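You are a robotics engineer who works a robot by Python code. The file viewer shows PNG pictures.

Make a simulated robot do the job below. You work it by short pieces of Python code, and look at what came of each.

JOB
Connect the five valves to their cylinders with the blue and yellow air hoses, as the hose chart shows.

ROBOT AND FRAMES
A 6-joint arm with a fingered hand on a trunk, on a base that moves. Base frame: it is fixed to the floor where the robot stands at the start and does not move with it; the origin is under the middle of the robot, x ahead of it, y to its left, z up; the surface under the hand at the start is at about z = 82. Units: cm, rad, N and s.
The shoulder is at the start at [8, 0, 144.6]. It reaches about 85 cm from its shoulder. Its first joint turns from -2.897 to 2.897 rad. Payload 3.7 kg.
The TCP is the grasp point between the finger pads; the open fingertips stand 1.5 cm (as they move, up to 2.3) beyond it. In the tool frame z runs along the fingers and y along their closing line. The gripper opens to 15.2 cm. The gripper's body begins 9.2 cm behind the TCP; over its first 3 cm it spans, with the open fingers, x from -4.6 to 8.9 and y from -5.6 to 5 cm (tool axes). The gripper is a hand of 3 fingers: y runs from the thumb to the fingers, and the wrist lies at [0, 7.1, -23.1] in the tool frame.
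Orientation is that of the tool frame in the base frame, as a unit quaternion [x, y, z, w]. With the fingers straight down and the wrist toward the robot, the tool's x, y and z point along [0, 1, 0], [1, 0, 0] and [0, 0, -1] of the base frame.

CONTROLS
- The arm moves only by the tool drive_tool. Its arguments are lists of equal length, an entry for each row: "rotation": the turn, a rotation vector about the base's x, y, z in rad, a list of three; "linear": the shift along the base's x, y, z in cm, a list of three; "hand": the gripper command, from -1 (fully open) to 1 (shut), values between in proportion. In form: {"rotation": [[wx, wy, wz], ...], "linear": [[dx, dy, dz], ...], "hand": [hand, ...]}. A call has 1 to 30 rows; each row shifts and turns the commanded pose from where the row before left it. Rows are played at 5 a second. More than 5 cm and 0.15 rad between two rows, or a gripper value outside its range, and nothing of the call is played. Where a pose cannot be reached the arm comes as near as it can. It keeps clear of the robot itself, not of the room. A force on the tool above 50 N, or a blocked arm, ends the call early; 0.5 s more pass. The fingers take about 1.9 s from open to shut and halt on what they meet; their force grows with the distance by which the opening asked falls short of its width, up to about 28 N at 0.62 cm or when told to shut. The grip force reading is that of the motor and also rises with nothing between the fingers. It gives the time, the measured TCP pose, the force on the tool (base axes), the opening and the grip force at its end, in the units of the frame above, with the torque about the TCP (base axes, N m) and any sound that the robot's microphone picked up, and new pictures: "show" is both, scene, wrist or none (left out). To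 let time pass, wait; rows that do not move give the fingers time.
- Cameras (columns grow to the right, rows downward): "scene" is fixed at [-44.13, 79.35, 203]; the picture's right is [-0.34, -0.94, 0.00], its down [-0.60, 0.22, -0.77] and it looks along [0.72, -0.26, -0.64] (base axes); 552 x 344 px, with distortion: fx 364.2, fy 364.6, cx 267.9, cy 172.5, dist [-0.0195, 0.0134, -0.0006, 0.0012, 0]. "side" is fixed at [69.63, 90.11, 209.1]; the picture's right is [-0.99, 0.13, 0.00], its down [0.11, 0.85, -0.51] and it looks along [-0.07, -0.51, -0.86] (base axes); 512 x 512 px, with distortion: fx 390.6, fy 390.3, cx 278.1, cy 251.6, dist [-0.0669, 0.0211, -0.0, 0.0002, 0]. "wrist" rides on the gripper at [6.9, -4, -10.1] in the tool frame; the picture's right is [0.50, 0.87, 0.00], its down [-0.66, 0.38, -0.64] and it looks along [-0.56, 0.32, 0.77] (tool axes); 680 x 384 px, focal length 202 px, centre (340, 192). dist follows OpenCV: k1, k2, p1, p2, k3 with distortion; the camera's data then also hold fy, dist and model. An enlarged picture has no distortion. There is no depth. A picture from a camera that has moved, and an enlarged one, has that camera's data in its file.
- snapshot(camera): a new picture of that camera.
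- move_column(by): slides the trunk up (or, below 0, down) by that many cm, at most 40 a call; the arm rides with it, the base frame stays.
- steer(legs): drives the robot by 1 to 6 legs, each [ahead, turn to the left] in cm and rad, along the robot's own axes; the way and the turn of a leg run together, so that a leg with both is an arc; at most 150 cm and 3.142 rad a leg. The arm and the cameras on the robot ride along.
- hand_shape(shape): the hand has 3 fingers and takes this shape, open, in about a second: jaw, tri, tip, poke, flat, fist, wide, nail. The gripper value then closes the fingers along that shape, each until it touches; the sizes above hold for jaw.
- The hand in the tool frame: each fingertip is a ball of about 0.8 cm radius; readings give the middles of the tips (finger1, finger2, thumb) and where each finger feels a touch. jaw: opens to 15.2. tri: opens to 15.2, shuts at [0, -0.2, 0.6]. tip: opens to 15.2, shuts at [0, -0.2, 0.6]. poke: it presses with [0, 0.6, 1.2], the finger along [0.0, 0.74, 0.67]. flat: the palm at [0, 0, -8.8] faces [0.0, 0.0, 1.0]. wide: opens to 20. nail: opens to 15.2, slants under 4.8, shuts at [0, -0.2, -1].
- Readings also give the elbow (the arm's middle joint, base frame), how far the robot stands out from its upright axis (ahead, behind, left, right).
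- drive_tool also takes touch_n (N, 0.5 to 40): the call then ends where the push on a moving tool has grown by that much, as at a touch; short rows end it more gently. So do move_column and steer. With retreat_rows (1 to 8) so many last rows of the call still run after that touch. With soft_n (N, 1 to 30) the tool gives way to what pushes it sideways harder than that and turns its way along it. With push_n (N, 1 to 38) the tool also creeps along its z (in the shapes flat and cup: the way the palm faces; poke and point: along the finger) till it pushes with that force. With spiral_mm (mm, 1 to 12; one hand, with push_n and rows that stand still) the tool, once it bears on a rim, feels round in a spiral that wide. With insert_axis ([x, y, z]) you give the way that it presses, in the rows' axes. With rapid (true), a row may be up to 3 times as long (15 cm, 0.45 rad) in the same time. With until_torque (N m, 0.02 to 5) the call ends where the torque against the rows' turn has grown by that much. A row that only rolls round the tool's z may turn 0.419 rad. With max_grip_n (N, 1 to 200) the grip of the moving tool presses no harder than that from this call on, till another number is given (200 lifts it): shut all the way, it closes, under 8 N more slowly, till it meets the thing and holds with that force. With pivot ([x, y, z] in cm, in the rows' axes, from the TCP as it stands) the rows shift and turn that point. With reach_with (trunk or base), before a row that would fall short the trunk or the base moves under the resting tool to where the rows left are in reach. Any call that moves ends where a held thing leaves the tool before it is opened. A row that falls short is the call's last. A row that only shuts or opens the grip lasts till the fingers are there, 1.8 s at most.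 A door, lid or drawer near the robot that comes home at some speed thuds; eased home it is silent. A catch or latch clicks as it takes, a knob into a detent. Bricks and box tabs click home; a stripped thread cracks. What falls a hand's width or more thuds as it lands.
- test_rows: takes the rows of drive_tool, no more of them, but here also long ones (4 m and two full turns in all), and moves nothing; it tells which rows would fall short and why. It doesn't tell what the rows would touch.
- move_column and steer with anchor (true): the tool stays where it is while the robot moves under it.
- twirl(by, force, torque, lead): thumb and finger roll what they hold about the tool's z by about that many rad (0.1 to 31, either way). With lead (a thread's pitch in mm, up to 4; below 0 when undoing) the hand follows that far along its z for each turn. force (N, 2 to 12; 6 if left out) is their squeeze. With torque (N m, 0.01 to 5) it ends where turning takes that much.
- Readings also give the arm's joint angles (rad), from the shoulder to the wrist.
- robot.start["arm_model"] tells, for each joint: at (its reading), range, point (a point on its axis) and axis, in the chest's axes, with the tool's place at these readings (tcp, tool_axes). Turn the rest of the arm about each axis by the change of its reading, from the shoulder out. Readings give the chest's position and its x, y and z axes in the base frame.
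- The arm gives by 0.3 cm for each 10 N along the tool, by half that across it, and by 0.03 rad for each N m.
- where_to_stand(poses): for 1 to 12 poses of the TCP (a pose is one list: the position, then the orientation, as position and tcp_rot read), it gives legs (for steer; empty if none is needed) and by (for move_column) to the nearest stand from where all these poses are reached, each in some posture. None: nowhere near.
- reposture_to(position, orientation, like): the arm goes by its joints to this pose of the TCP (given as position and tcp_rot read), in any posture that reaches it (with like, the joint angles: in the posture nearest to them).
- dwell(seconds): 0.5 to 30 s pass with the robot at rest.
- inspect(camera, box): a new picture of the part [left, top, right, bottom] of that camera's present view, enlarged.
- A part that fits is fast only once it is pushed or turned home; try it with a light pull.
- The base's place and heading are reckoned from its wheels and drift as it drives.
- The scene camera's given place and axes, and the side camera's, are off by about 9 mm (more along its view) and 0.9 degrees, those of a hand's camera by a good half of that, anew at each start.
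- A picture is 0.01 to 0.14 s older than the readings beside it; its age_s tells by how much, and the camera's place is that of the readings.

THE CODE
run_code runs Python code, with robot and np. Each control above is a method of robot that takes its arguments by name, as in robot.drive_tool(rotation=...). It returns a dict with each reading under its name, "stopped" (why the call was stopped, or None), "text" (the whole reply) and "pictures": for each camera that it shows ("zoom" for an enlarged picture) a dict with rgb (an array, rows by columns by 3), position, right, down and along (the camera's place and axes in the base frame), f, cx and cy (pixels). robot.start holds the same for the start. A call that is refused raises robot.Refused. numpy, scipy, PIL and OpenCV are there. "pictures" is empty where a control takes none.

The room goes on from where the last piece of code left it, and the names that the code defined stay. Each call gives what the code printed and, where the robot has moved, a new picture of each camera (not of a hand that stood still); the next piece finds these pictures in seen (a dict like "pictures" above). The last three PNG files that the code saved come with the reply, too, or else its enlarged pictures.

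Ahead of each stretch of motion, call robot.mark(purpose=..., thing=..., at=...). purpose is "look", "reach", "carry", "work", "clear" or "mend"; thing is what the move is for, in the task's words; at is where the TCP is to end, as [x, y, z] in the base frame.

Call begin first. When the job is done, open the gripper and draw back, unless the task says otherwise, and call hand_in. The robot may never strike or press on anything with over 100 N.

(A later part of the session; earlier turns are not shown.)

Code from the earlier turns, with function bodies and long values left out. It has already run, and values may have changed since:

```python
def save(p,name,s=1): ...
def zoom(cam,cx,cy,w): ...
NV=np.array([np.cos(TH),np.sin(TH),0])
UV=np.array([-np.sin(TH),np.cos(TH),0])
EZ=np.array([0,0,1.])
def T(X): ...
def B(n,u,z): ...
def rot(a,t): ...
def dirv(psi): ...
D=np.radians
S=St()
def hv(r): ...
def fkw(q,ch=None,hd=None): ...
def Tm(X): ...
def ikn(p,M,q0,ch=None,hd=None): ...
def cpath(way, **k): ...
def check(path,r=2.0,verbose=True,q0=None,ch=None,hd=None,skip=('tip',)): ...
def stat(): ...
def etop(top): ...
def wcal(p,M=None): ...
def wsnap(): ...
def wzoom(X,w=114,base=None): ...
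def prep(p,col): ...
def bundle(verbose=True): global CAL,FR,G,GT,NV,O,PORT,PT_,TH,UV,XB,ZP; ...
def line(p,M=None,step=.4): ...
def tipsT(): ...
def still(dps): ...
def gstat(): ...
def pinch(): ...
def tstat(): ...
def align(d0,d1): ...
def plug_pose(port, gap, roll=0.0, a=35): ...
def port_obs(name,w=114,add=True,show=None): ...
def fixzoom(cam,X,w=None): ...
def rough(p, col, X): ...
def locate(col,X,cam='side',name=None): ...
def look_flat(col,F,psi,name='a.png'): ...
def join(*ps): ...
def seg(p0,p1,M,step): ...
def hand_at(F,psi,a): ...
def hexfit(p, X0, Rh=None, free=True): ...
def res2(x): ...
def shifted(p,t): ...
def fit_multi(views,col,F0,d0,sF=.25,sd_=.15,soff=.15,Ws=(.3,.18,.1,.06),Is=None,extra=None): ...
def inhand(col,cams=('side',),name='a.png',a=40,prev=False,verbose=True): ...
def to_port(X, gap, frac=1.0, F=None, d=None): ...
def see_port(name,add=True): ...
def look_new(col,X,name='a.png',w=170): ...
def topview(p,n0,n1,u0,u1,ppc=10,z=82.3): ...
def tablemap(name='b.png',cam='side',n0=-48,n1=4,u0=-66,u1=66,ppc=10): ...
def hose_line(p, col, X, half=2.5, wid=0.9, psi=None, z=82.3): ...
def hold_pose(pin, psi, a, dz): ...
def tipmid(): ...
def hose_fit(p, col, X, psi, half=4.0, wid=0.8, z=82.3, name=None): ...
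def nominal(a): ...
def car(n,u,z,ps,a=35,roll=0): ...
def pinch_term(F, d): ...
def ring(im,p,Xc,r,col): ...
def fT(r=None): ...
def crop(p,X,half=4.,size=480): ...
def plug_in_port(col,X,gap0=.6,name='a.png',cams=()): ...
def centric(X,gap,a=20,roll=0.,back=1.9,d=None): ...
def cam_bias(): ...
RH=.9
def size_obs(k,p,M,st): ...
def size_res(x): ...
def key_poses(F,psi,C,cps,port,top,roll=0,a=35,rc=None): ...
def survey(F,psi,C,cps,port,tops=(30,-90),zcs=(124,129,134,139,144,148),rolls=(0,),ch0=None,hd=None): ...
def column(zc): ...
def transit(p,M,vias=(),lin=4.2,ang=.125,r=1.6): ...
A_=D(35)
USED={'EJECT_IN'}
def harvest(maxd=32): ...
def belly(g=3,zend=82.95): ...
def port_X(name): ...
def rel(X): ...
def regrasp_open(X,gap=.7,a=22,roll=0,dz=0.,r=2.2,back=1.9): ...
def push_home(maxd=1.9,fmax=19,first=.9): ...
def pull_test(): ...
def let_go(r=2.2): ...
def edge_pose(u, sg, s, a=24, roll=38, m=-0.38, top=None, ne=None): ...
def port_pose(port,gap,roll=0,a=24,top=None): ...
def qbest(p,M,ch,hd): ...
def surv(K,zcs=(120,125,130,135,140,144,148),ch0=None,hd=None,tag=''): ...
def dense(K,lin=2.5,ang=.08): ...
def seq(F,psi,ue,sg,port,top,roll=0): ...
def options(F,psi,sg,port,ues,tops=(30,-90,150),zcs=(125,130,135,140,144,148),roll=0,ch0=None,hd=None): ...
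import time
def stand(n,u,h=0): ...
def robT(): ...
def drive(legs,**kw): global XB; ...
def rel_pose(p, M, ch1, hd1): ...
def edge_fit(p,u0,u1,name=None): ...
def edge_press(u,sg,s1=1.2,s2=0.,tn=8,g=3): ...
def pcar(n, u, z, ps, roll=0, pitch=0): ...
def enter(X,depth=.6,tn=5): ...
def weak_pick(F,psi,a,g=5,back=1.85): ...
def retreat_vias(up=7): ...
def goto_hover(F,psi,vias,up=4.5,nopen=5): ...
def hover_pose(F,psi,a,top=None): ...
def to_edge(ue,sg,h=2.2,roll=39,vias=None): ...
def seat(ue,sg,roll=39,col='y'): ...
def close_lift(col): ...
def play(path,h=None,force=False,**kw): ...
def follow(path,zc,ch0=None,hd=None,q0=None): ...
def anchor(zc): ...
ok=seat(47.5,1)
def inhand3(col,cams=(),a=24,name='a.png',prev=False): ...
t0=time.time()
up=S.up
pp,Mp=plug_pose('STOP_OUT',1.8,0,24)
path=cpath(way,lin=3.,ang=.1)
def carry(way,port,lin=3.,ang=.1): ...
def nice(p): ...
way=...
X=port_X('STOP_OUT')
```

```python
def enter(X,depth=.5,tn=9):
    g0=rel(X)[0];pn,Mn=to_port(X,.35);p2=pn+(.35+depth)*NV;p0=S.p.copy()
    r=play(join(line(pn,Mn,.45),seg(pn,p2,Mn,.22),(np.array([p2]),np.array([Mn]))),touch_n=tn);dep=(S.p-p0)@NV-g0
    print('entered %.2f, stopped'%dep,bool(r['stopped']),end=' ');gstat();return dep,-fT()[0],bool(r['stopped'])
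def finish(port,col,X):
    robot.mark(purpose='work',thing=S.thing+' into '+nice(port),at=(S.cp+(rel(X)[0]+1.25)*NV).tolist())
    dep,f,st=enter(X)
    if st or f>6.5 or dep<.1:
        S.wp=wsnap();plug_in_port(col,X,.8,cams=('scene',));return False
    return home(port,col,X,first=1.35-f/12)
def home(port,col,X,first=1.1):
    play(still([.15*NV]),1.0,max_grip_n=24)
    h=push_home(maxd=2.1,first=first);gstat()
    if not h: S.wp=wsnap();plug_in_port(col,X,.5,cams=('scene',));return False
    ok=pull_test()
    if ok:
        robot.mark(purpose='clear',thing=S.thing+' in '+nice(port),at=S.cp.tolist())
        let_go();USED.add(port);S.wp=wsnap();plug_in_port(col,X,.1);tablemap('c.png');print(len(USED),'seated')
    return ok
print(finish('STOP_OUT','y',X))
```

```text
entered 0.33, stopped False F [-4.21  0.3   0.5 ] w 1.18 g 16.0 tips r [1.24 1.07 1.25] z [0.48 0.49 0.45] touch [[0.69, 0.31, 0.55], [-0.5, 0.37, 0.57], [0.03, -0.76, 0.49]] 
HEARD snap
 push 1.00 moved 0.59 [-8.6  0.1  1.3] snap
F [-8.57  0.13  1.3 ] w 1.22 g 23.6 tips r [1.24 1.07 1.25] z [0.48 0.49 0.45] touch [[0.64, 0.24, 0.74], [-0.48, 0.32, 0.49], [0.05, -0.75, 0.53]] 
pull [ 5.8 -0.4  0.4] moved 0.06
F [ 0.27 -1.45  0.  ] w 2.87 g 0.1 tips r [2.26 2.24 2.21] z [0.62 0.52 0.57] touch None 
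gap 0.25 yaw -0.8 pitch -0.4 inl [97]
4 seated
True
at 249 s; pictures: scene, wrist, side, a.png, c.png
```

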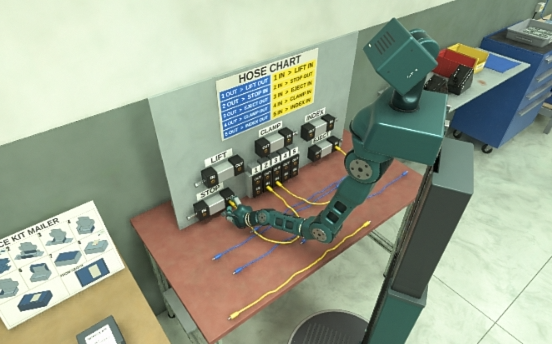

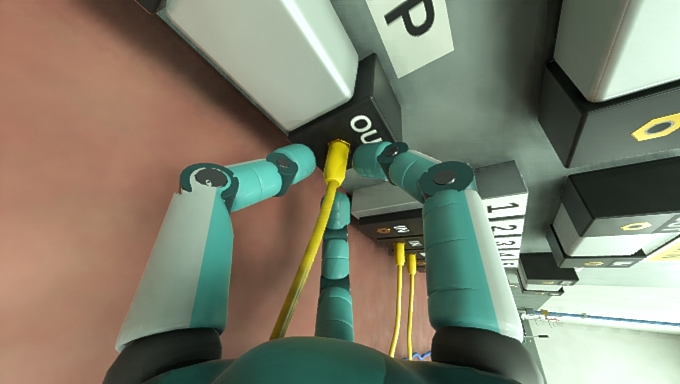

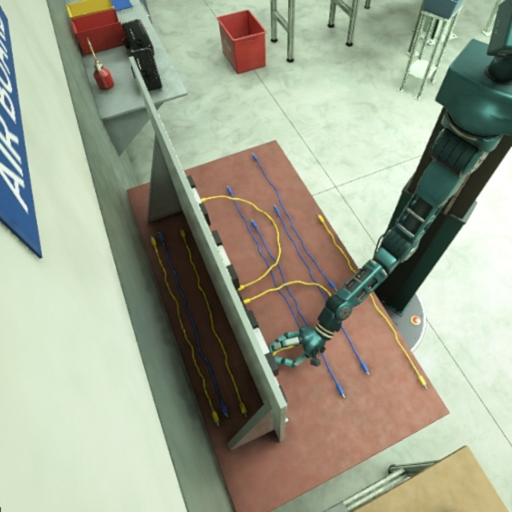

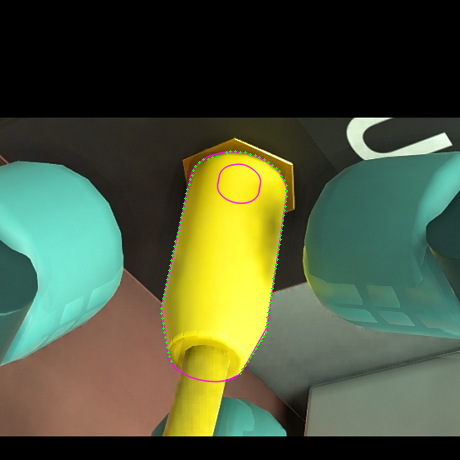

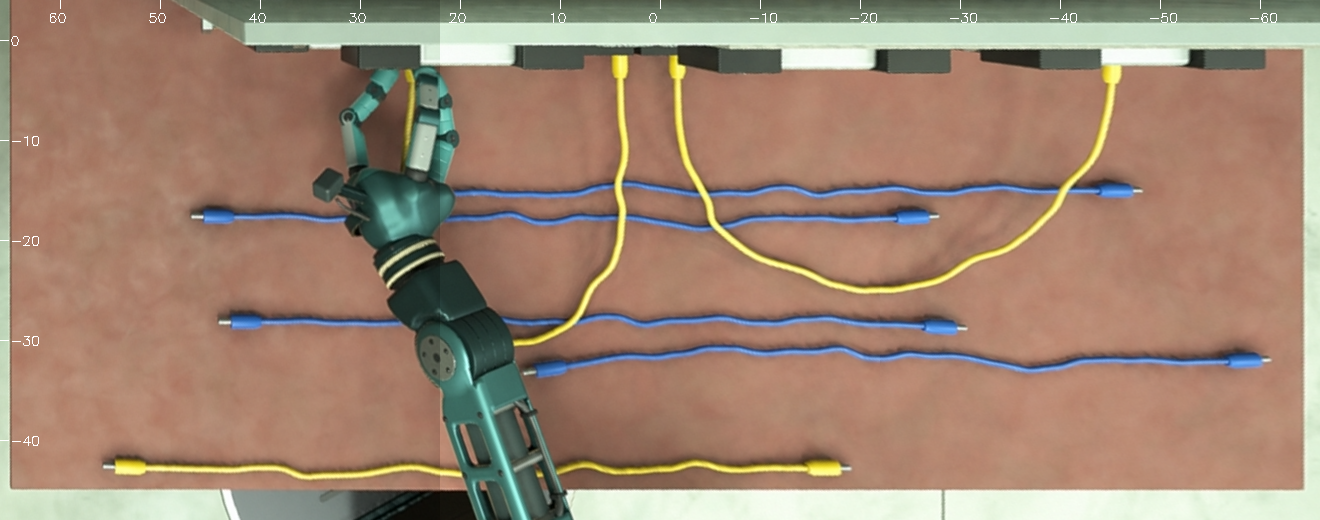

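```python
def seat(ue,sg,roll=39,col='y'):
    off=S.cp-S.p;ss=[1.4,1.08,.9,.84,.8,.7,.52,.35,.18,.05,.05];ms=[-.15]*6+[-.2,-.25,-.3,-.33,-.33];H=[S.h]*3+[hv(1.68)]*8
    K=[edge_pose(ue,sg,s,roll=roll,m=m) for s,m in zip(ss,ms)];robot.mark(purpose='work',thing=S.thing,at=K[-1][0].tolist())
    r=play((np.array([k[0]+off for k in K]),np.array([k[1] for k in K])),H,touch_n=11);up=rot(dirv(sg*np.pi/2),-sg*D(roll))@EZ
    print('sunk, stopped',bool(r['stopped']),'s %.2f'%((S.p-K[-1][0])@up+.05),'side %.2f'%((S.p-K[-1][0])@np.cross(dirv(sg*np.pi/2),up)));tstat();S.up=up
    S.wp=wsnap();save(wcal(zoom('wrist',334,172,114)),'c.png');return not r['stopped']
def close3():
    play(still([.04*S.up]*4),hv(1.0),max_grip_n=16);gstat();t=S.r.get('touch');return bool(t) and sum(v is not None for v in t)==3
def lift_way(sg): 
    up=S.up;return [(S.cp+.7*up+.3*EZ,S.cM),(S.cp+.9*up+2.6*EZ+.8*sg*UV+.2*NV,S.cM)]
F,psi,im=locate('y',B(-42.7,-16.3,82.66),name='c.png')
options(F,psi,-1,'1I',(-18,-22),tops=(30,),zcs=(137.4,141,143.3))
ph,Mh=hover_pose(F,psi,A_)
path,o=transit(ph,Mh,vias=retreat_vias()+[(ph+4.5*EZ,Mh)]);print(Tm(path[0])[::2].round(0).tolist(),follow(path,S.ch[2],q0=S.q))
```

```text
side F [-42.54 -17.42] yaw -88.7 e 0.53
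top 30 ue -18  zc137 m0.52 st0.17 q4 -0.9>-1.1; zc141 m0.66 st0.19 q4 -0.8>-1.0; zc143 m0.56 st0.20 q4 -0.7>-0.9;
top 30 ue -22  zc137 m0.52 st0.17 q4 -0.9>-1.1; zc141 m0.66 st0.18 q4 -0.8>-1.0; zc143 m0.56 st0.20 q4 -0.7>-0.9;
rows 19 joint margin 0.59 max step 0.22 clear (3.7, 'finger', 'table', 18) end q [ 1.5  -0.38  1.8   0.38 -0.7   1.1 ]
  low 86.7 n max -4.2
[[-4.0, 27.0, 90.0], [-9.0, 27.0, 96.0], [-12.0, 21.0, 96.0], [-14.0, 13.0, 95.0], [-18.0, 5.0, 94.0], [-22.0, -2.0, 93.0], [-28.0, -8.0, 93.0], [-35.0, -12.0, 92.0], [-42.0, -15.0, 91.0], [-42.0, -15.0, 87.0]] [(0.36, 0.22, array([ 0.22,  0.17,  1.12,  0.61, -0.34,  0.67]), array([ 1.5 , -0.38,  1.8 ,  0.38, -0.7 ,  1.1 ]))]
at 249 s; pictures: c.png
```

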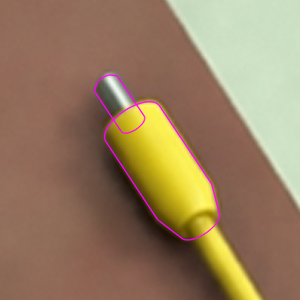

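```python
goto_hover(F,psi,retreat_vias())
F,psi=look_flat('y',F,psi);e=edge_fit(wcal(S.wp),-40,-20);NE=e[0]-.12
if abs(NE+44.95)<.4:
    ok=weak_pick(F,psi,A_) and to_edge(-17.5,-1,h=1.3);print(ok);stat()
    if ok: ok=seat(-17.5,-1)
    X_=B(-45,-17.5,82.5);save(crop(fixzoom('side',X_,60),X_,4,460),'b.png')
```

```text
rows 19 joint margin 0.59 max step 0.22 clear (3.7, 'finger', 'table', 18) end q [ 1.5  -0.38  1.8   0.38 -0.7   1.1 ]
  low 86.7 n max -4.2
T [-41.76 -14.57  86.54] err [-0.01  0.15 -0.12] 0.003 F [1.07 0.07 0.  ] q [ 1.49 -0.38  1.79  0.38 -0.68  1.11] zc 143.16 tips r [1.61 1.61 1.69] z [0.65 0.65 0.65] grip 0.0 
flat [-42.28 -17.5 ] yaw -89.3 shift [ 0.26 -0.08] inl 64 e 0.50
edge n -44.76 at u -31.9 slope 0.000 pts 108 -40.0 -23.9
pinch: tips z 82.81 F [-0.16  0.47  0.1 ] w 1.4 g 3.1 tips r [0.96 1.53 1.6 ] z [0.45 0.61 0.62] touch [None, [-1.08, 0.17, 0.72], [-0.4, -1.0, 0.71]] 
rows 14 joint margin 0.62 max step 0.19 clear (1.4, 'finger', 'table', 0) end q [ 2.24 -0.25  1.15  1.76 -1.15 -0.33]
F [-0.88 -0.45 -0.4 ] w 1.41 g 3.3 tips r [0.96 1.53 1.6 ] z [0.45 0.61 0.62] touch [None, [-1.08, 0.08, 0.72], [-0.44, -0.98, 0.67]] 
True
T [-46.49 -17.16  84.29] err [ 0.16 -0.12  0.09] 0.006 F [-0.88 -0.45 -0.4 ] q [ 2.24 -0.26  1.16  1.77 -1.14 -0.33] zc 143.16 tips r [0.96 1.53 1.6 ] z [0.45 0.61 0.62] grip 3.3 
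sunk, stopped False s 0.26 side 0.12
F [-0.14  0.88  2.  ] w 1.7 g 0.0 tips r [1.28 1.6  1.67] z [0.39 0.61 0.62] touch [[0.51, 0.3, 0.66], None, None] 
 tips [[-46.23, -17.83, 83.68], [-46.04, -17.18, 81.24], [-43.85, -17.2, 83.01]] touch [[-45.79, -17.81, 83.09]]
at 262 s; pictures: scene, wrist, side, a.png, c.png, b.png
```

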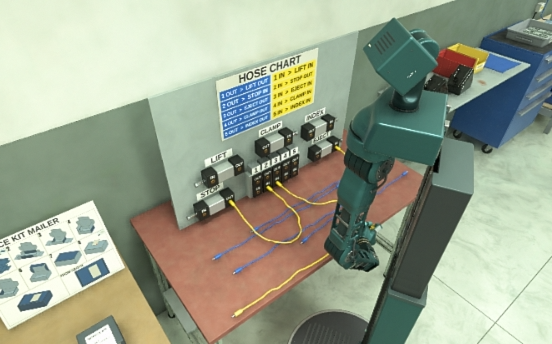

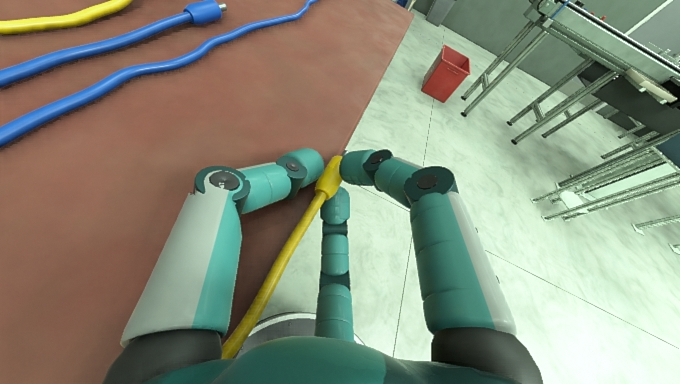

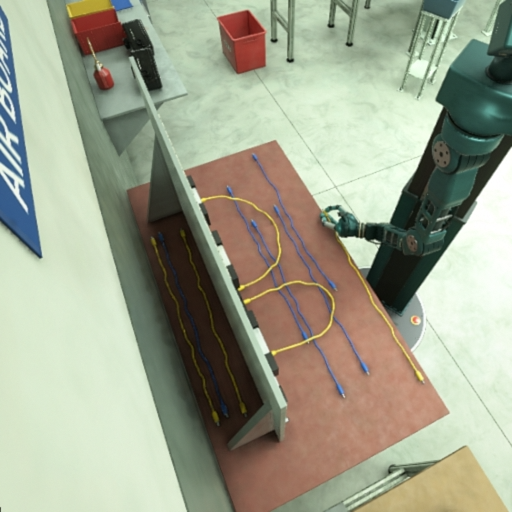

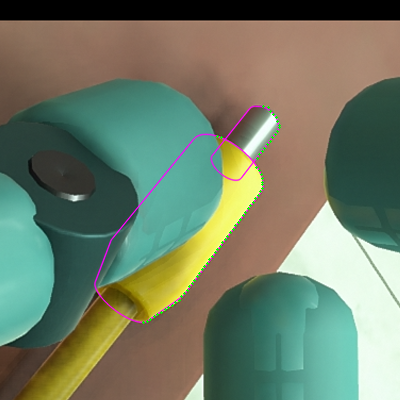

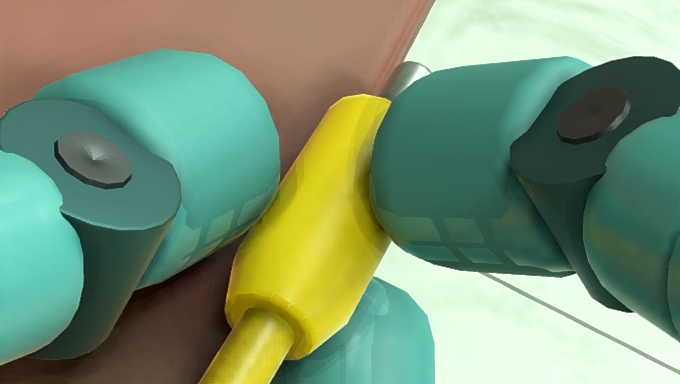

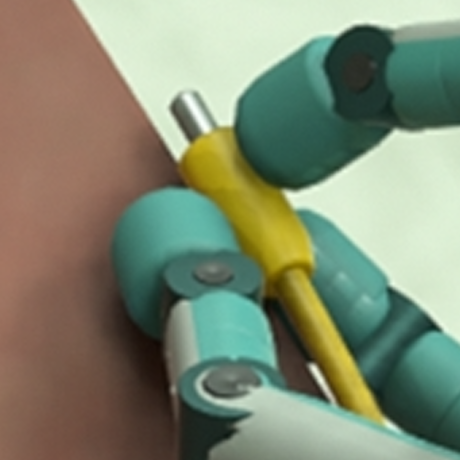

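```python
def inhand3(col,cams=(),a=24,name='a.png',prev=False):
    e_=etop(S.top);ez=np.array([0,0,1.])
    if not prev:
        best=None;pc_=wcal(zoom('wrist',334,168,114));I=[prep(pc_,col)];sd=np.cross(e_,ez)
        for ya,aa,bk in((0,a,1.5),(0,a,2.),(-9,a,1.8),(9,a,1.8),(0,a-7,1.9)):
                dt=np.cos(D(aa))*ez+np.sin(D(aa))*e_+np.tan(D(ya))*sd;dt/=np.linalg.norm(dt);Ft=S.tips.mean(0)+bk*dt
                o=fit_multi([pc_],col,S.p+S.M@Ft,S.M@dt,Is=I,extra=pinch_term,Ws=(.3,.15,.08))
                if best is None or o[4][0]>best[4][0]: best=o
        S.Ft=S.M.T@(best[0]-S.p);S.dt=S.M.T@best[1]
    F,d=inhand(col,cams,name,prev=True);S.topback=(F-S.p-S.M@S.tips[(30,150,-90).index(S.top)])@d
    print(' lower tips behind F %.2f'%((F-tipmid())@d),'top %.2f'%S.topback,'dist',[round(float(np.linalg.norm(np.cross(S.p+S.M@t-F,d))),2) for t in S.tips],'side %.1f'%np.degrees(np.arcsin(S.dt@np.cross(e_,ez))));return F,d
play(still([-.1*S.up,-.05*S.up,0*EZ,.05*S.up]),hv(1.0),max_grip_n=16);tstat()
F_,d_=inhand3('y',cams=('side',))
```

```text
F [-0.91 -0.86  1.6 ] w 1.28 g 14.1 tips r [1.34 1.23 1.21] z [0.52 0.47 0.5 ] touch [[0.84, 0.38, 0.71], [-0.64, 0.23, 0.42], [0.04, -0.75, 0.34]] 
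 tips [[-46.2, -18.0, 83.57], [-45.97, -17.17, 81.51], [-44.3, -17.21, 82.86]] touch [[-45.87, -18.0, 83.25], [-45.63, -17.19, 81.99], [-44.78, -17.16, 82.83]]
in hand: moved [0. 0. 0.] turned 0.2 beta 21.1 inl [33, 37] | yaw -87.7 pitch -1.5 tip [-45.35 -20.23  82.43] offs [array([ 0.05,  0.17, -0.13])]
 lower tips behind F 1.77 top 1.04 dist [1.33, 1.11, 1.22] side 1.0
at 263 s; pictures: scene, wrist, side, a.png
```

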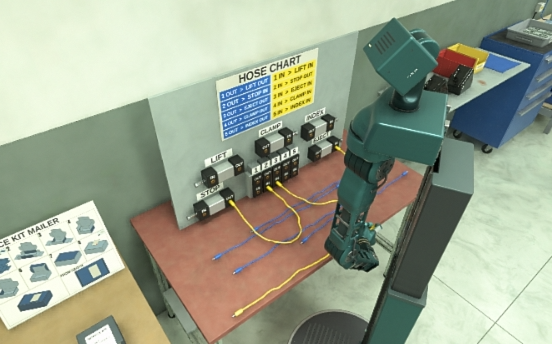

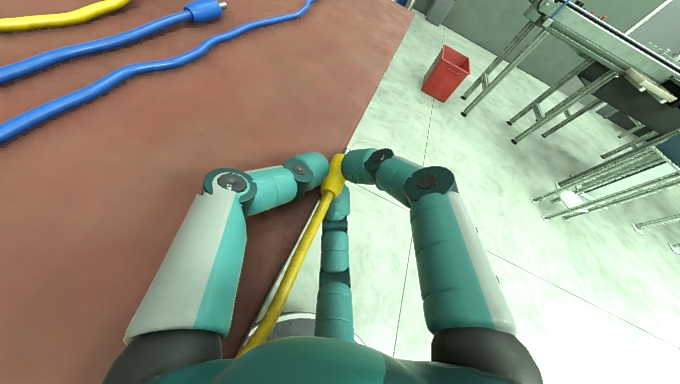

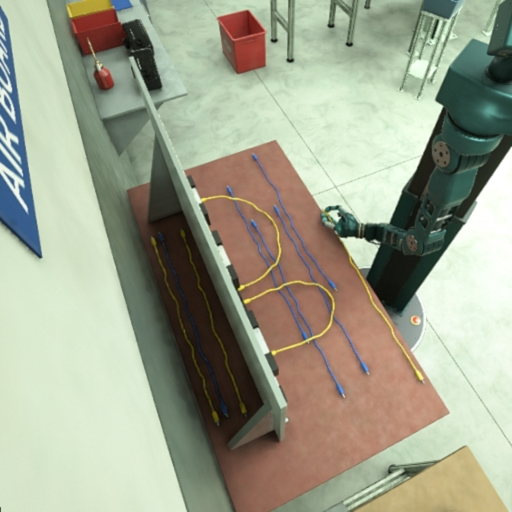

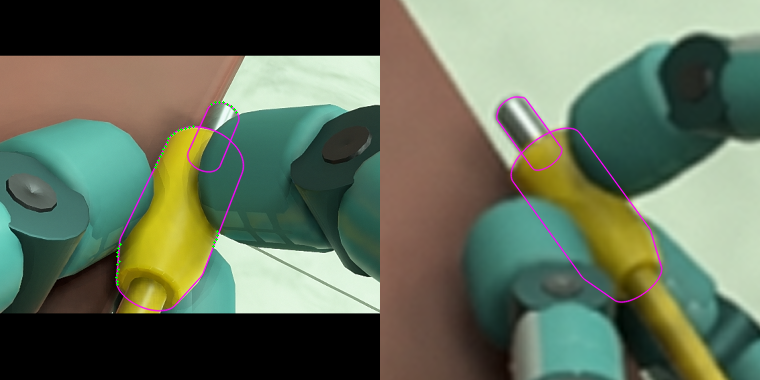

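```python
def at_port(port,col,cams=('scene',)):
    harvest();bundle(False);X=port_X(port);inhand3(col,cams=cams,prev=True);print('rel',rel(X));save(S.wp,'b.png',2);return X
pp,Mp=plug_pose('1I',1.8,0,24)
carry(lift_way(-1)+[pcar(-34,-10,90,-55,15),pcar(-16,7,90.5,-12,0),pcar(-6.8,11.1,86.8,0),(pp,Mp)],'1I')
X=at_port('1I','y')
```

```text
rows 24 joint margin 0.67 max step 0.16 clear (1.5, 'palm', 'table', 0) end q [ 0.8   0.2   1.01  1.07 -0.93 -0.18]
body/joint margin (0.53, 0.16)
T [-4.86 11.35 86.35] err [0.18 0.11 0.22] 0.009 F [-0.74  0.97  0.5 ] q [ 0.8   0.19  1.02  1.06 -0.92 -0.16] zc 143.28 tips r [1.34 1.23 1.21] z [0.52 0.47 0.5 ] grip 15.3 
F [-0.74  0.97  0.5 ] w 1.32 g 15.3 tips r [1.34 1.23 1.21] z [0.52 0.47 0.5 ] touch [[0.7, 0.44, 0.65], [-0.62, 0.28, 0.37], [0.11, -0.69, 0.39]] 
ports [('1I', [-0.02, -0.04, 0.26]), ('1O', [0.09, -0.1, 0.29])]
1I seen [-0.   11.18 86.12] model [ 0.   11.22 85.93] e 1.04 n 186
in hand: moved [ 0.09 -0.07 -0.1 ] turned 3.5 beta 18.3 inl [36, 35] | yaw 1.2 pitch -3.0 tip [-1.67 11.39 86.1 ] offs [array([ 0.05, -0.04,  0.07])]
 lower tips behind F 1.66 top 1.03 dist [1.2, 1.23, 1.24] side 2.8
rel [ 1.66 -0.21  0.01]
at 268 s; pictures: scene, wrist, side, a.png, b.png
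```

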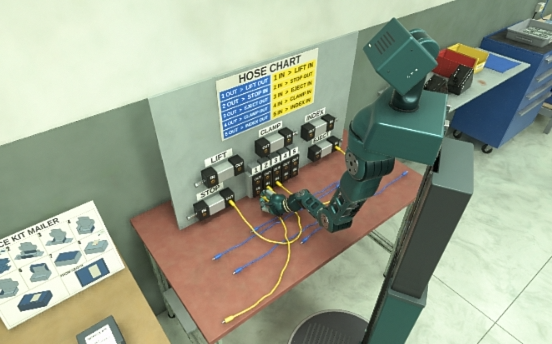

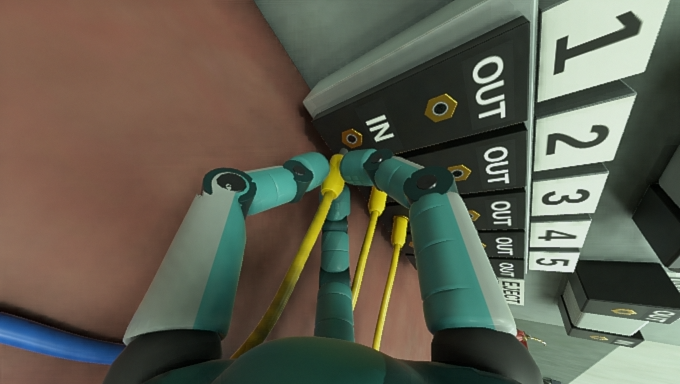

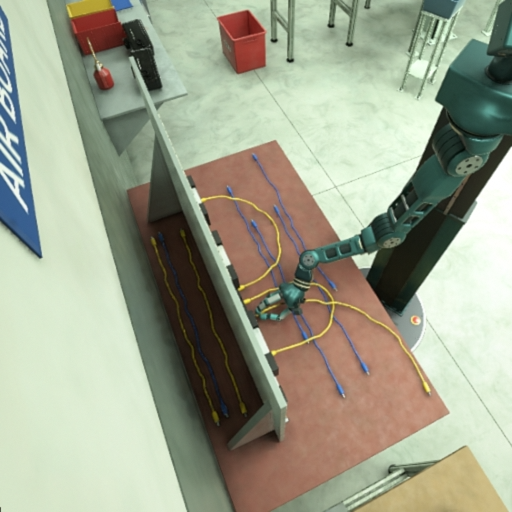

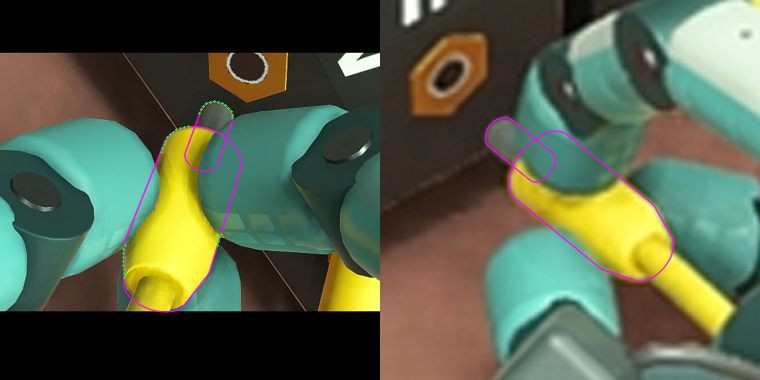

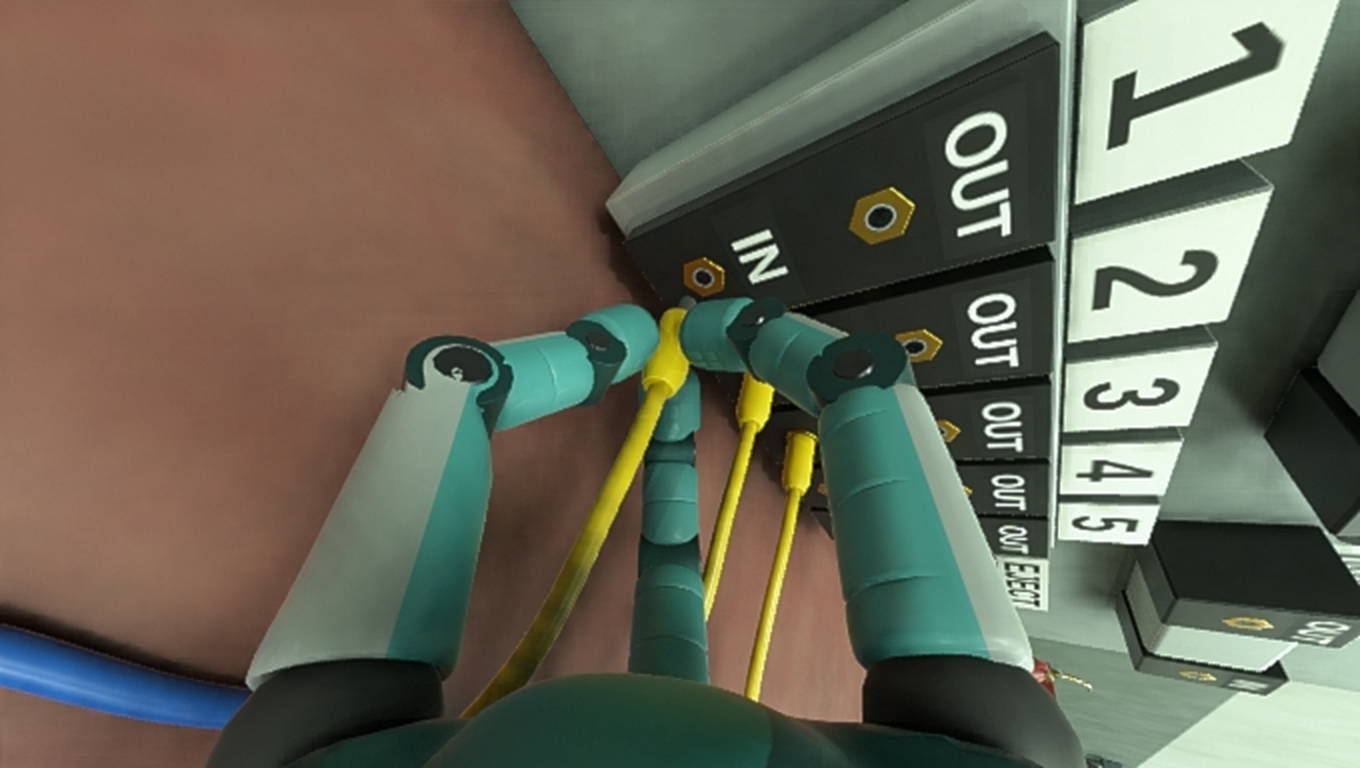

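```python
print(finish('1I','y',X))
```

```text
entered -0.16, stopped False F [-7.65 -0.27  1.1 ] w 1.32 g 16.1 tips r [1.33 1.23 1.21] z [0.39 0.47 0.5 ] touch [[0.77, 0.41, 0.6], [-0.6, 0.29, 0.37], [0.19, -0.68, 0.31]] 
gap 1.08 yaw 15.0 pitch 17.2 inl [30, 27]
False
at 271 s; pictures: scene, wrist, side, a.png
```

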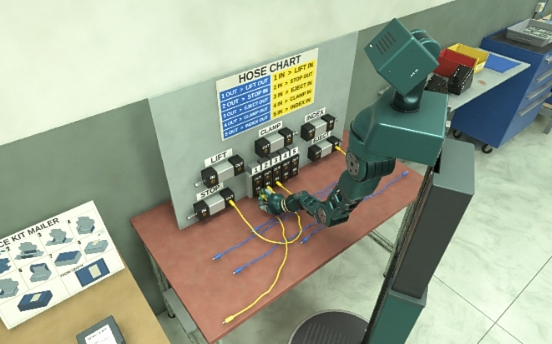

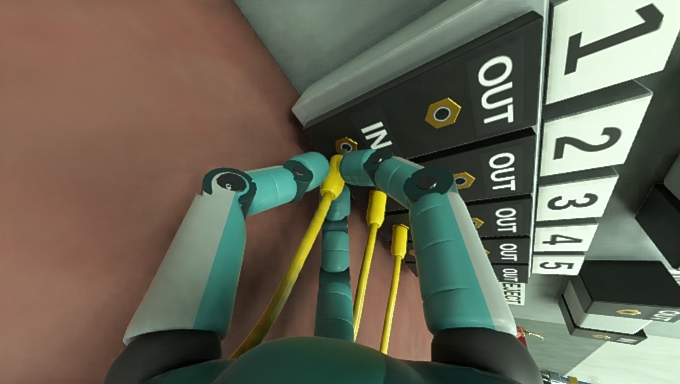

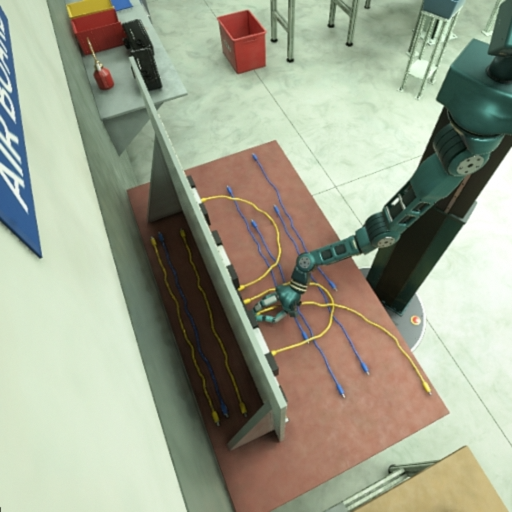

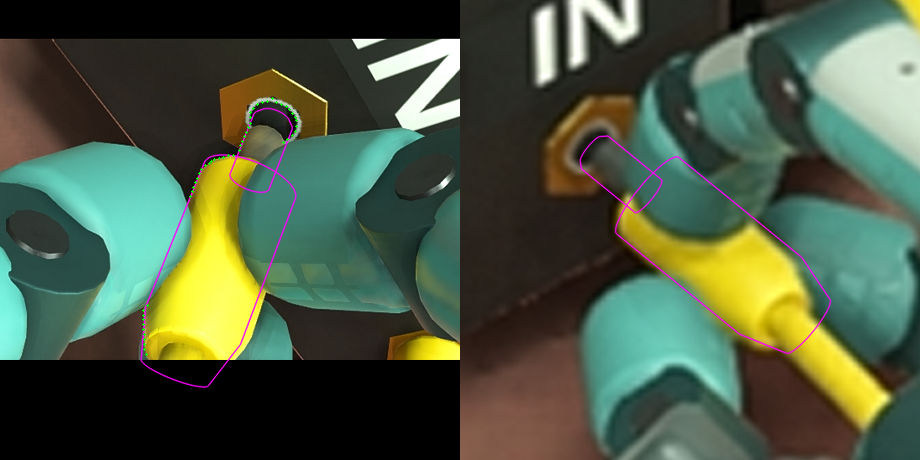

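```python
stat();X=port_X('1I');F_,d_=inhand3('y',cams=('scene',),prev=True);print(rel(X))
tip=F_+d_*1.25
c=S.pc['position'];tp=c+(tip-c)*((X-c)@NV)/((tip-c)@NV);print('wrist, on the face:',T(X)-T(tp))
ps=fixzoom('scene',X,50);o=hexfit(ps,X,RH);print('scene port',T(o[0]),o[2:])
save(np.hstack([crop(S.pc,X,1.5,500),crop(ps,X,1.5,500)]),'b.png')
```

```text
T [-3.35 11.15 86.07] err [-0.42 -0.14  0.1 ] 0.004 F [-7.65 -0.27  1.1 ] q [ 0.79  0.26  0.86  1.18 -0.84 -0.31] zc 143.13 tips r [1.33 1.23 1.21] z [0.39 0.47 0.5 ] grip 16.1 
1I seen [-0.26 11.26 86.07] model [ 0.   11.22 85.93] e 0.85 n 105
in hand: moved [-0.14 -0.06 -0.14] turned 0.9 beta 18.6 inl [39, 27] | yaw -0.4 pitch 0.2 tip [-0.33 11.12 85.89] offs [array([-0.09, -0.05, -0.07])]
 lower tips behind F 1.49 top 0.97 dist [1.33, 1.19, 1.18] side 2.0
[0.21 0.07 0.11]
wrist, on the face: [0.   0.19 0.24]
scene port [ 0.11 11.11 85.76] (0.32521688971628754, 37)
at 271 s; pictures: a.png, b.png
```

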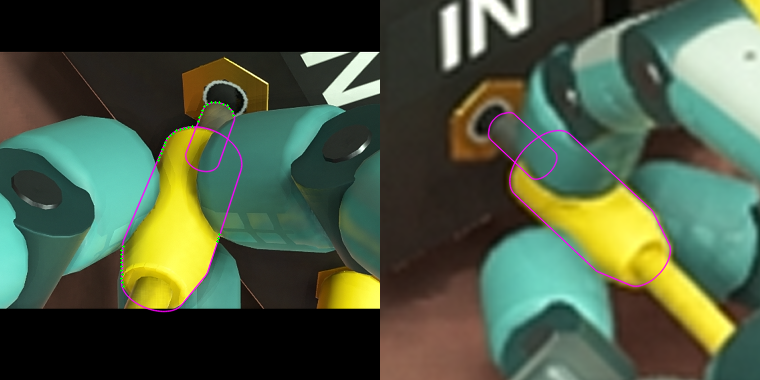

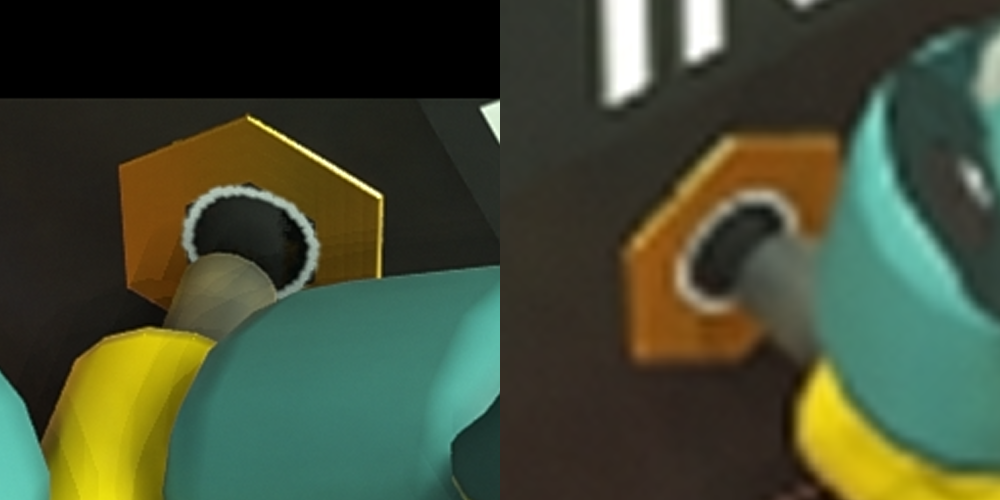

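```python
def retry(du,dz,f):
    b=f/12+.08;p0=S.p.copy()
    r=play(still([-b*.6*NV,-b*.4*NV+.5*(du*UV+dz*EZ),.5*(du*UV+dz*EZ),.2*NV,.2*NV,.2*NV,0*EZ]),touch_n=14);dep=(S.p-p0)@NV;print('moved',T(S.p)-T(p0),end=' ');gstat();return dep
dep=retry(.18,.22,7.6)
if dep>.2 and -fT()[0]<5: print(home('1I','y',X,first=1.2))
else: S.wp=wsnap();save(crop(wcal(wzoom(X)),X,1.5,500),'b.png')
```

```text
moved [0.15 0.03 0.27] F [-2.77  1.52  1.6 ] w 1.31 g 15.9 tips r [1.33 1.23 1.21] z [0.39 0.47 0.5 ] touch [[0.69, 0.41, 0.54], [-0.58, 0.26, 0.4], [0.17, -0.68, 0.32]]
at 272 s; pictures: scene, wrist, side, b.png
```

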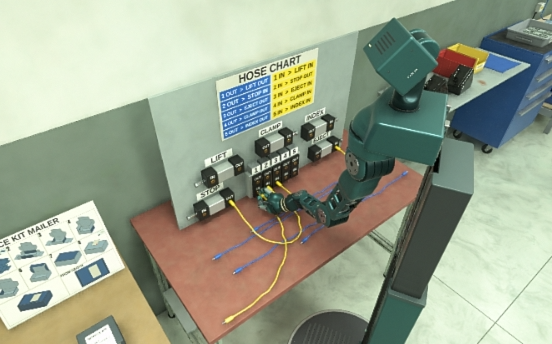

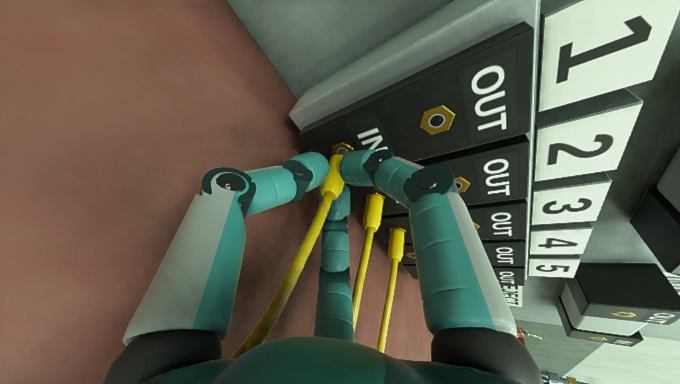

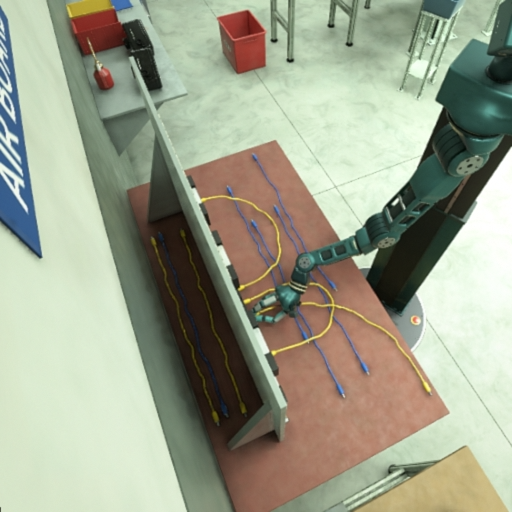

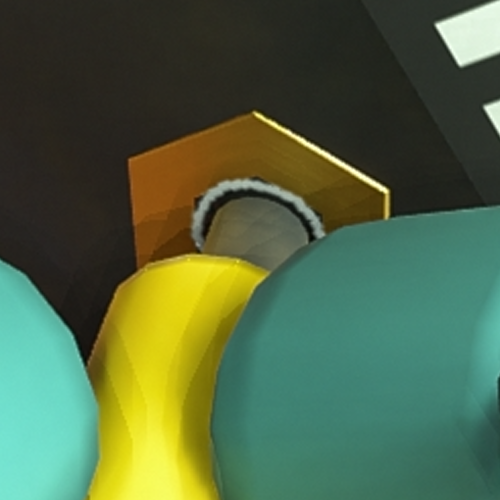

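```python
play(still([.15*NV+.08*UV+.06*EZ]));print(home('1I','y',X,first=1.2))
```

```text
HEARD snap
 push 1.20 moved 0.86 [-9.6 -0.2  0.9] snap
F [-9.61 -0.16  0.9 ] w 1.48 g 24.2 tips r [1.27 1.23 1.19] z [0.42 0.47 0.35] touch [[0.71, 0.37, 0.63], [-0.62, 0.29, 0.35], [0.19, -0.66, 0.38]] 
pull [ 4.7 -1.  -3.8] moved -0.02
F [-0.22 -0.03 -0.1 ] w 2.82 g 0.1 tips r [2.25 2.3  2.21] z [0.63 0.6  0.59] touch None 
gap 0.10 yaw -0.4 pitch -1.0 inl [83]
5 seated
True
at 279 s; pictures: scene, wrist, side, a.png, c.png
```

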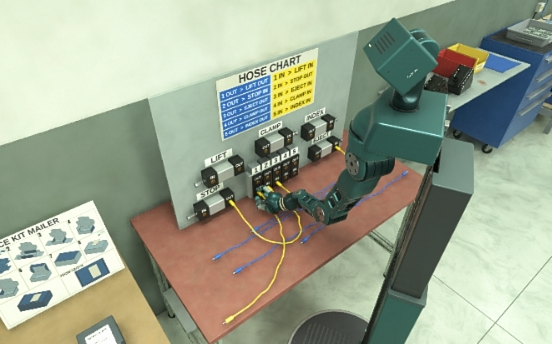

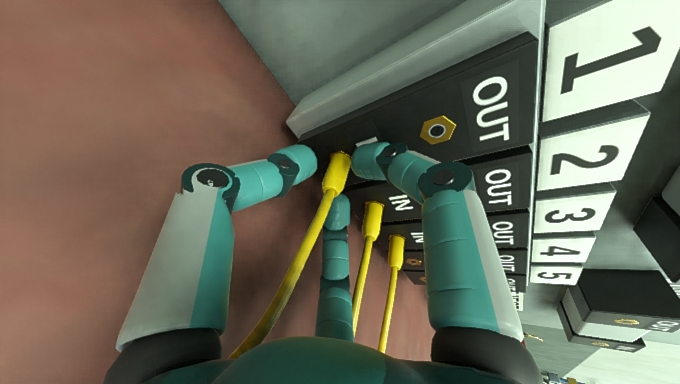

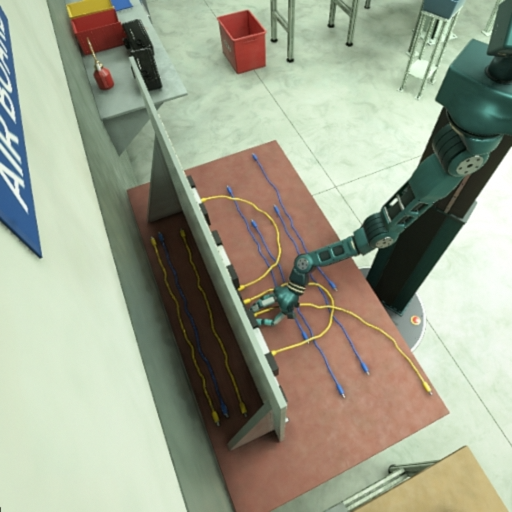

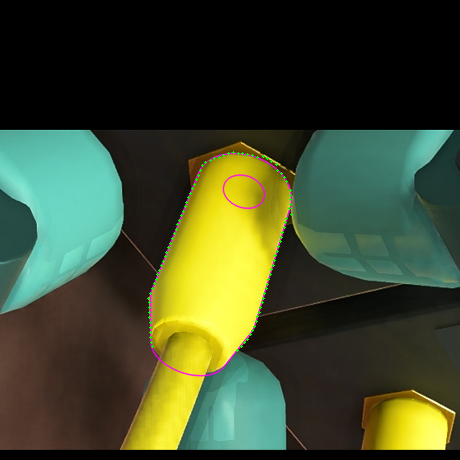

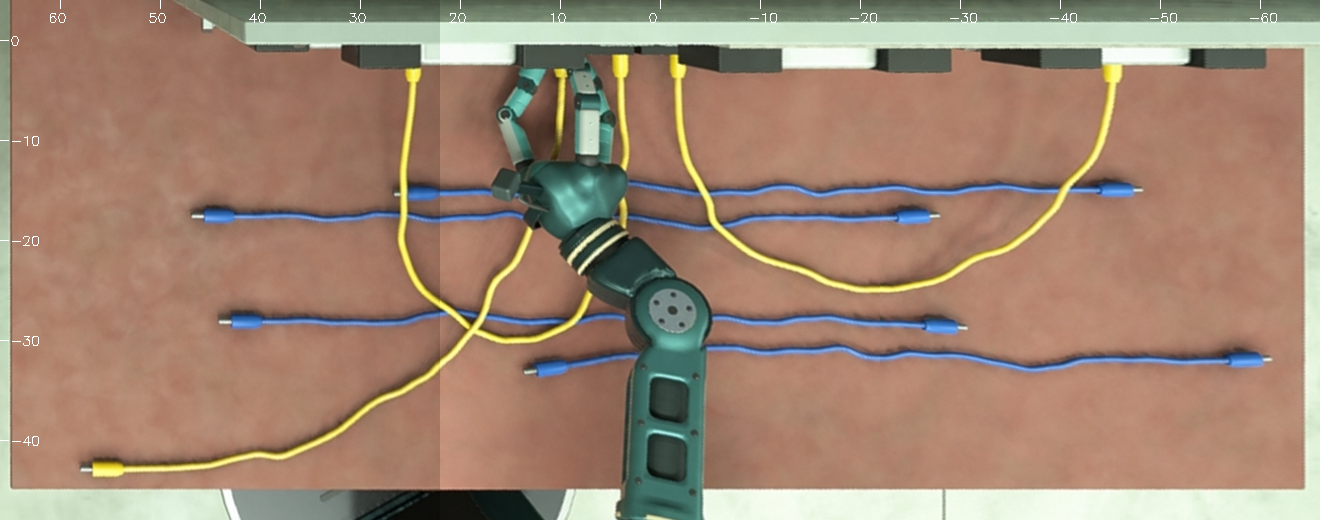

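```python
def enter(X,depth=.5,tn=9):
    g0=rel(X)[0];pn,Mn=to_port(X,0.);p0=S.p.copy()
    c=wcal(S.wp)['position'];tip=S.p+S.M@(S.Ft+1.25*S.dt);v=(Mn@S.cM.T)@(tip-c);v/=v@NV;lat=v-NV
    pa=pn-.45*v;pb=pn+.15*v;p2=pn+depth*NV+.05*lat
    r=play(join(line(pa,Mn,.45),seg(pa,pb,Mn,.21),seg(pb,p2,Mn,.2),(np.array([p2]),np.array([Mn]))),touch_n=tn);dep=(S.p-p0)@NV-g0
    print('entered %.2f, stopped'%dep,bool(r['stopped']),end=' ');gstat();return dep,-fT()[0],bool(r['stopped'])
def on_face(port,col):
    X=port_X(port);F_,d_=inhand3(col,cams=(),prev=True);tip=F_+d_*1.25;c=S.pc['position'];tp=c+(tip-c)*((X-c)@NV)/((tip-c)@NV);e=T(X)-T(tp);print('offset on the face',e)
    save(crop(wcal(wzoom(X)),X,1.5,500),'b.png');return X,e
def finish(port,col,X):
    robot.mark(purpose='work',thing=S.thing+' into '+nice(port),at=(S.cp+(rel(X)[0]+1.25)*NV).tolist())
    dep,f,st=enter(X)
    if st or f>6.0 or (dep<.1 and f>3): on_face(port,col);return False
    return home(port,col,X,first=1.35-f/12)
def pick_seat(F,psi,ue,sg,col,h=2.2,vias=None,back=2.0):
    ok=weak_pick(F,psi,A_,back=back) and to_edge(ue,sg,h=h,vias=vias)
    if ok: ok=seat(ue,sg)
    X_=B(-45,ue,82.5);save(crop(fixzoom('side',X_,60),X_,4,460),'b.png');return ok
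S.thing='blue hose plug'
F,psi,im=locate('b',B(-28.5,-27.8,82.66),name='c.png')
options(F,psi,-1,'2O',(-22,-28),tops=(30,),zcs=(134,137.4,141,143.2))
ph,Mh=hover_pose(F,psi,A_)
path,o=transit(ph,Mh,vias=retreat_vias()+[(ph+4.5*EZ,Mh)]);print(Tm(path[0])[::2].round(0).tolist(),follow(path,S.ch[2],q0=S.q))
```

```text
side F [-28.5  -29.05] yaw -91.8 e 0.52
top 30 ue -22  zc134 m0.50 st0.23 q4 -1.0>-1.4; zc137 m0.58 st0.25 q4 -0.9>-1.4; zc141 m0.67 st0.28 q4 -0.7>-1.3; zc143 m0.64 st0.30 q4 -0.7>-1.2;
top 30 ue -28  zc134 m0.50 st0.21 q4 -1.0>-1.4; zc137 m0.58 st0.23 q4 -0.9>-1.4; zc141 m0.63 st0.26 q4 -0.7>-1.3; zc143 m0.40 st0.29 q4 -0.7>-1.2;
rows 20 joint margin 0.92 max step 0.24 clear (2.7, 'finger', 'table', 0) end q [ 1.31  0.17  1.26  0.12 -0.64  1.48]
  low 86.7 n max -3.5
[[-3.0, 11.0, 87.0], [-8.0, 12.0, 92.0], [-10.0, 8.0, 91.0], [-12.0, 2.0, 89.0], [-14.0, -4.0, 88.0], [-17.0, -9.0, 88.0], [-21.0, -15.0, 88.0], [-24.0, -19.0, 88.0], [-27.0, -24.0, 90.0], [-27.0, -27.0, 88.0]] [(0.55, 0.24, array([ 0.78,  0.28,  0.85,  1.18, -0.83, -0.3 ]), array([ 1.31,  0.17,  1.26,  0.12, -0.64,  1.48]))]
at 279 s; pictures: c.png
```

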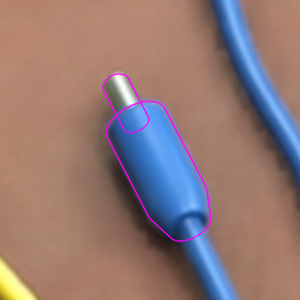

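```python
def arc_vias(vias,end,zmin=95):
    q=S.q
    for w in vias: q=ikn(w[0],w[1],q)
    q2=ikn(end[0],end[1],q);p,M,_=fkw((q+q2)/2)
    if p[2]<zmin: p=p.copy();p[2]=zmin
    return list(vias)+[(p,M),end]
def goto_hover(F,psi,vias,up=4.5,nopen=5,zmin=95,go=True):
    ph,Mh=hover_pose(F,psi,A_);path,o=transit(ph,Mh,vias=arc_vias(vias,(ph+up*EZ,Mh),zmin))
    if not go: print(Tm(path[0])[::2].round(0).tolist(),follow(path,S.ch[2],q0=S.q));return
    assert o and o[0]>.02 and o[2][0]>0.5 and o[1]<.4
    robot.mark(purpose='reach',thing=S.thing,at=ph.tolist());n=len(path[0]);play(path,[S.h]*min(nopen,n-3)+[hv(1.62)]*(n-min(nopen,n-3)));stat()
goto_hover(F,psi,retreat_vias())
F,psi=look_flat('b',F,psi);e=edge_fit(wcal(S.wp),-50,-20);print(NE)
```

```text
rows 19 joint margin 0.85 max step 0.25 clear (2.7, 'finger', 'table', 0) end q [ 1.31  0.17  1.26  0.12 -0.64  1.48]
  low 86.7 n max -3.5
T [-27.83 -26.31  86.56] err [-0.22  0.01 -0.1 ] 0.005 F [-0.03  0.22  0.3 ] q [ 1.31  0.16  1.25  0.12 -0.63  1.48] zc 143.13 tips r [1.56 1.58 1.69] z [0.68 0.57 0.64] grip 0.0 
flat [-28.3  -28.93] yaw -92.8 shift [0.2  0.12] inl 64 e 0.47
edge n -44.56 at u -31.1 slope -0.002 pts 149 -49.8 -20.0
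-44.884613328726395
at 283 s; pictures: scene, wrist, side, a.png
```

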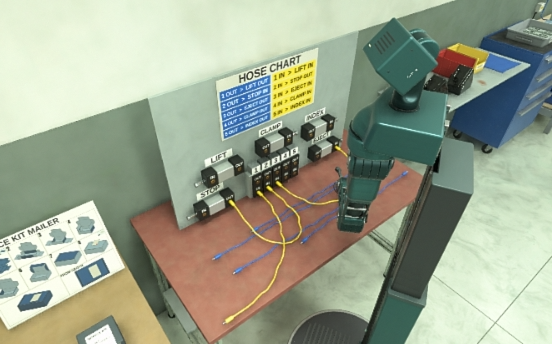

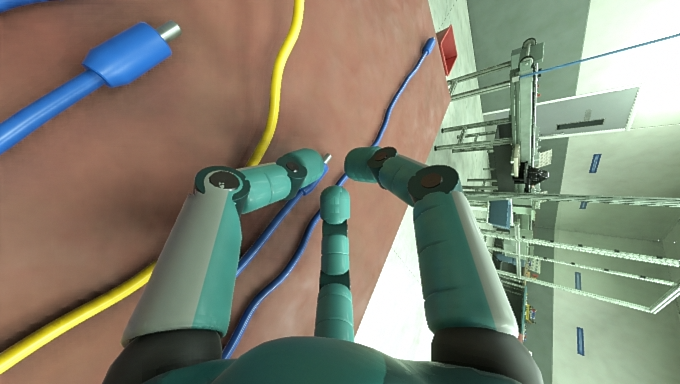

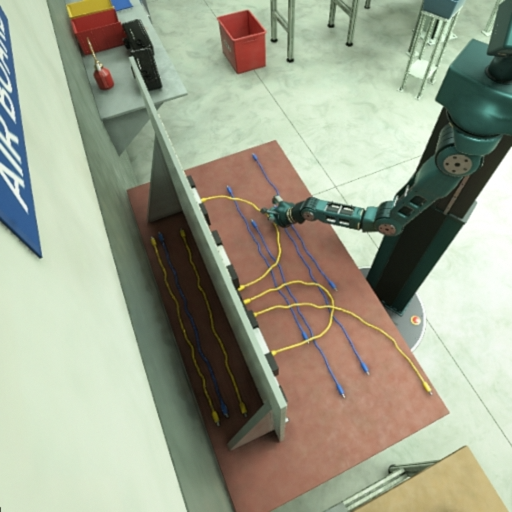

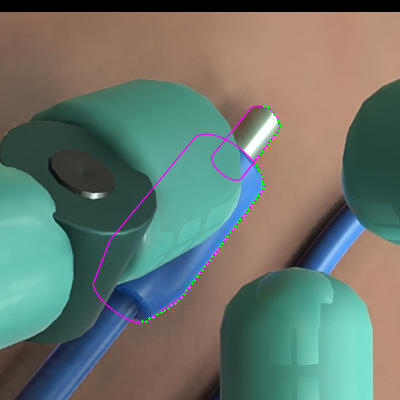

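```python
ok=pick_seat(F,psi,-22,-1,'b',h=2.4);print(ok)
```

```text
pinch: tips z 83.15 F [-0.32  0.31 -0.4 ] w 1.27 g 4.6 tips r [0.77 1.33 1.27] z [0.41 0.63 0.6 ] touch [None, [-1.03, 0.05, 0.72], [-0.52, -0.93, 0.65]] 
rows 16 joint margin 0.66 max step 0.22 clear (0.7, 'finger', 'table', 11) end q [ 2.2  -0.14  1.05  1.78 -1.11 -0.31]
STOP: stopped in row 11: the held thing left the tool; the commanded pose is now the measured one
F [-0.92  0.09 -0.2 ] w 0.85 g 5.9 tips r [0.81 0.84 0.92] z [0.42 0.46 0.47] touch None 
False
at 289 s; pictures: scene, wrist, side, b.png
```

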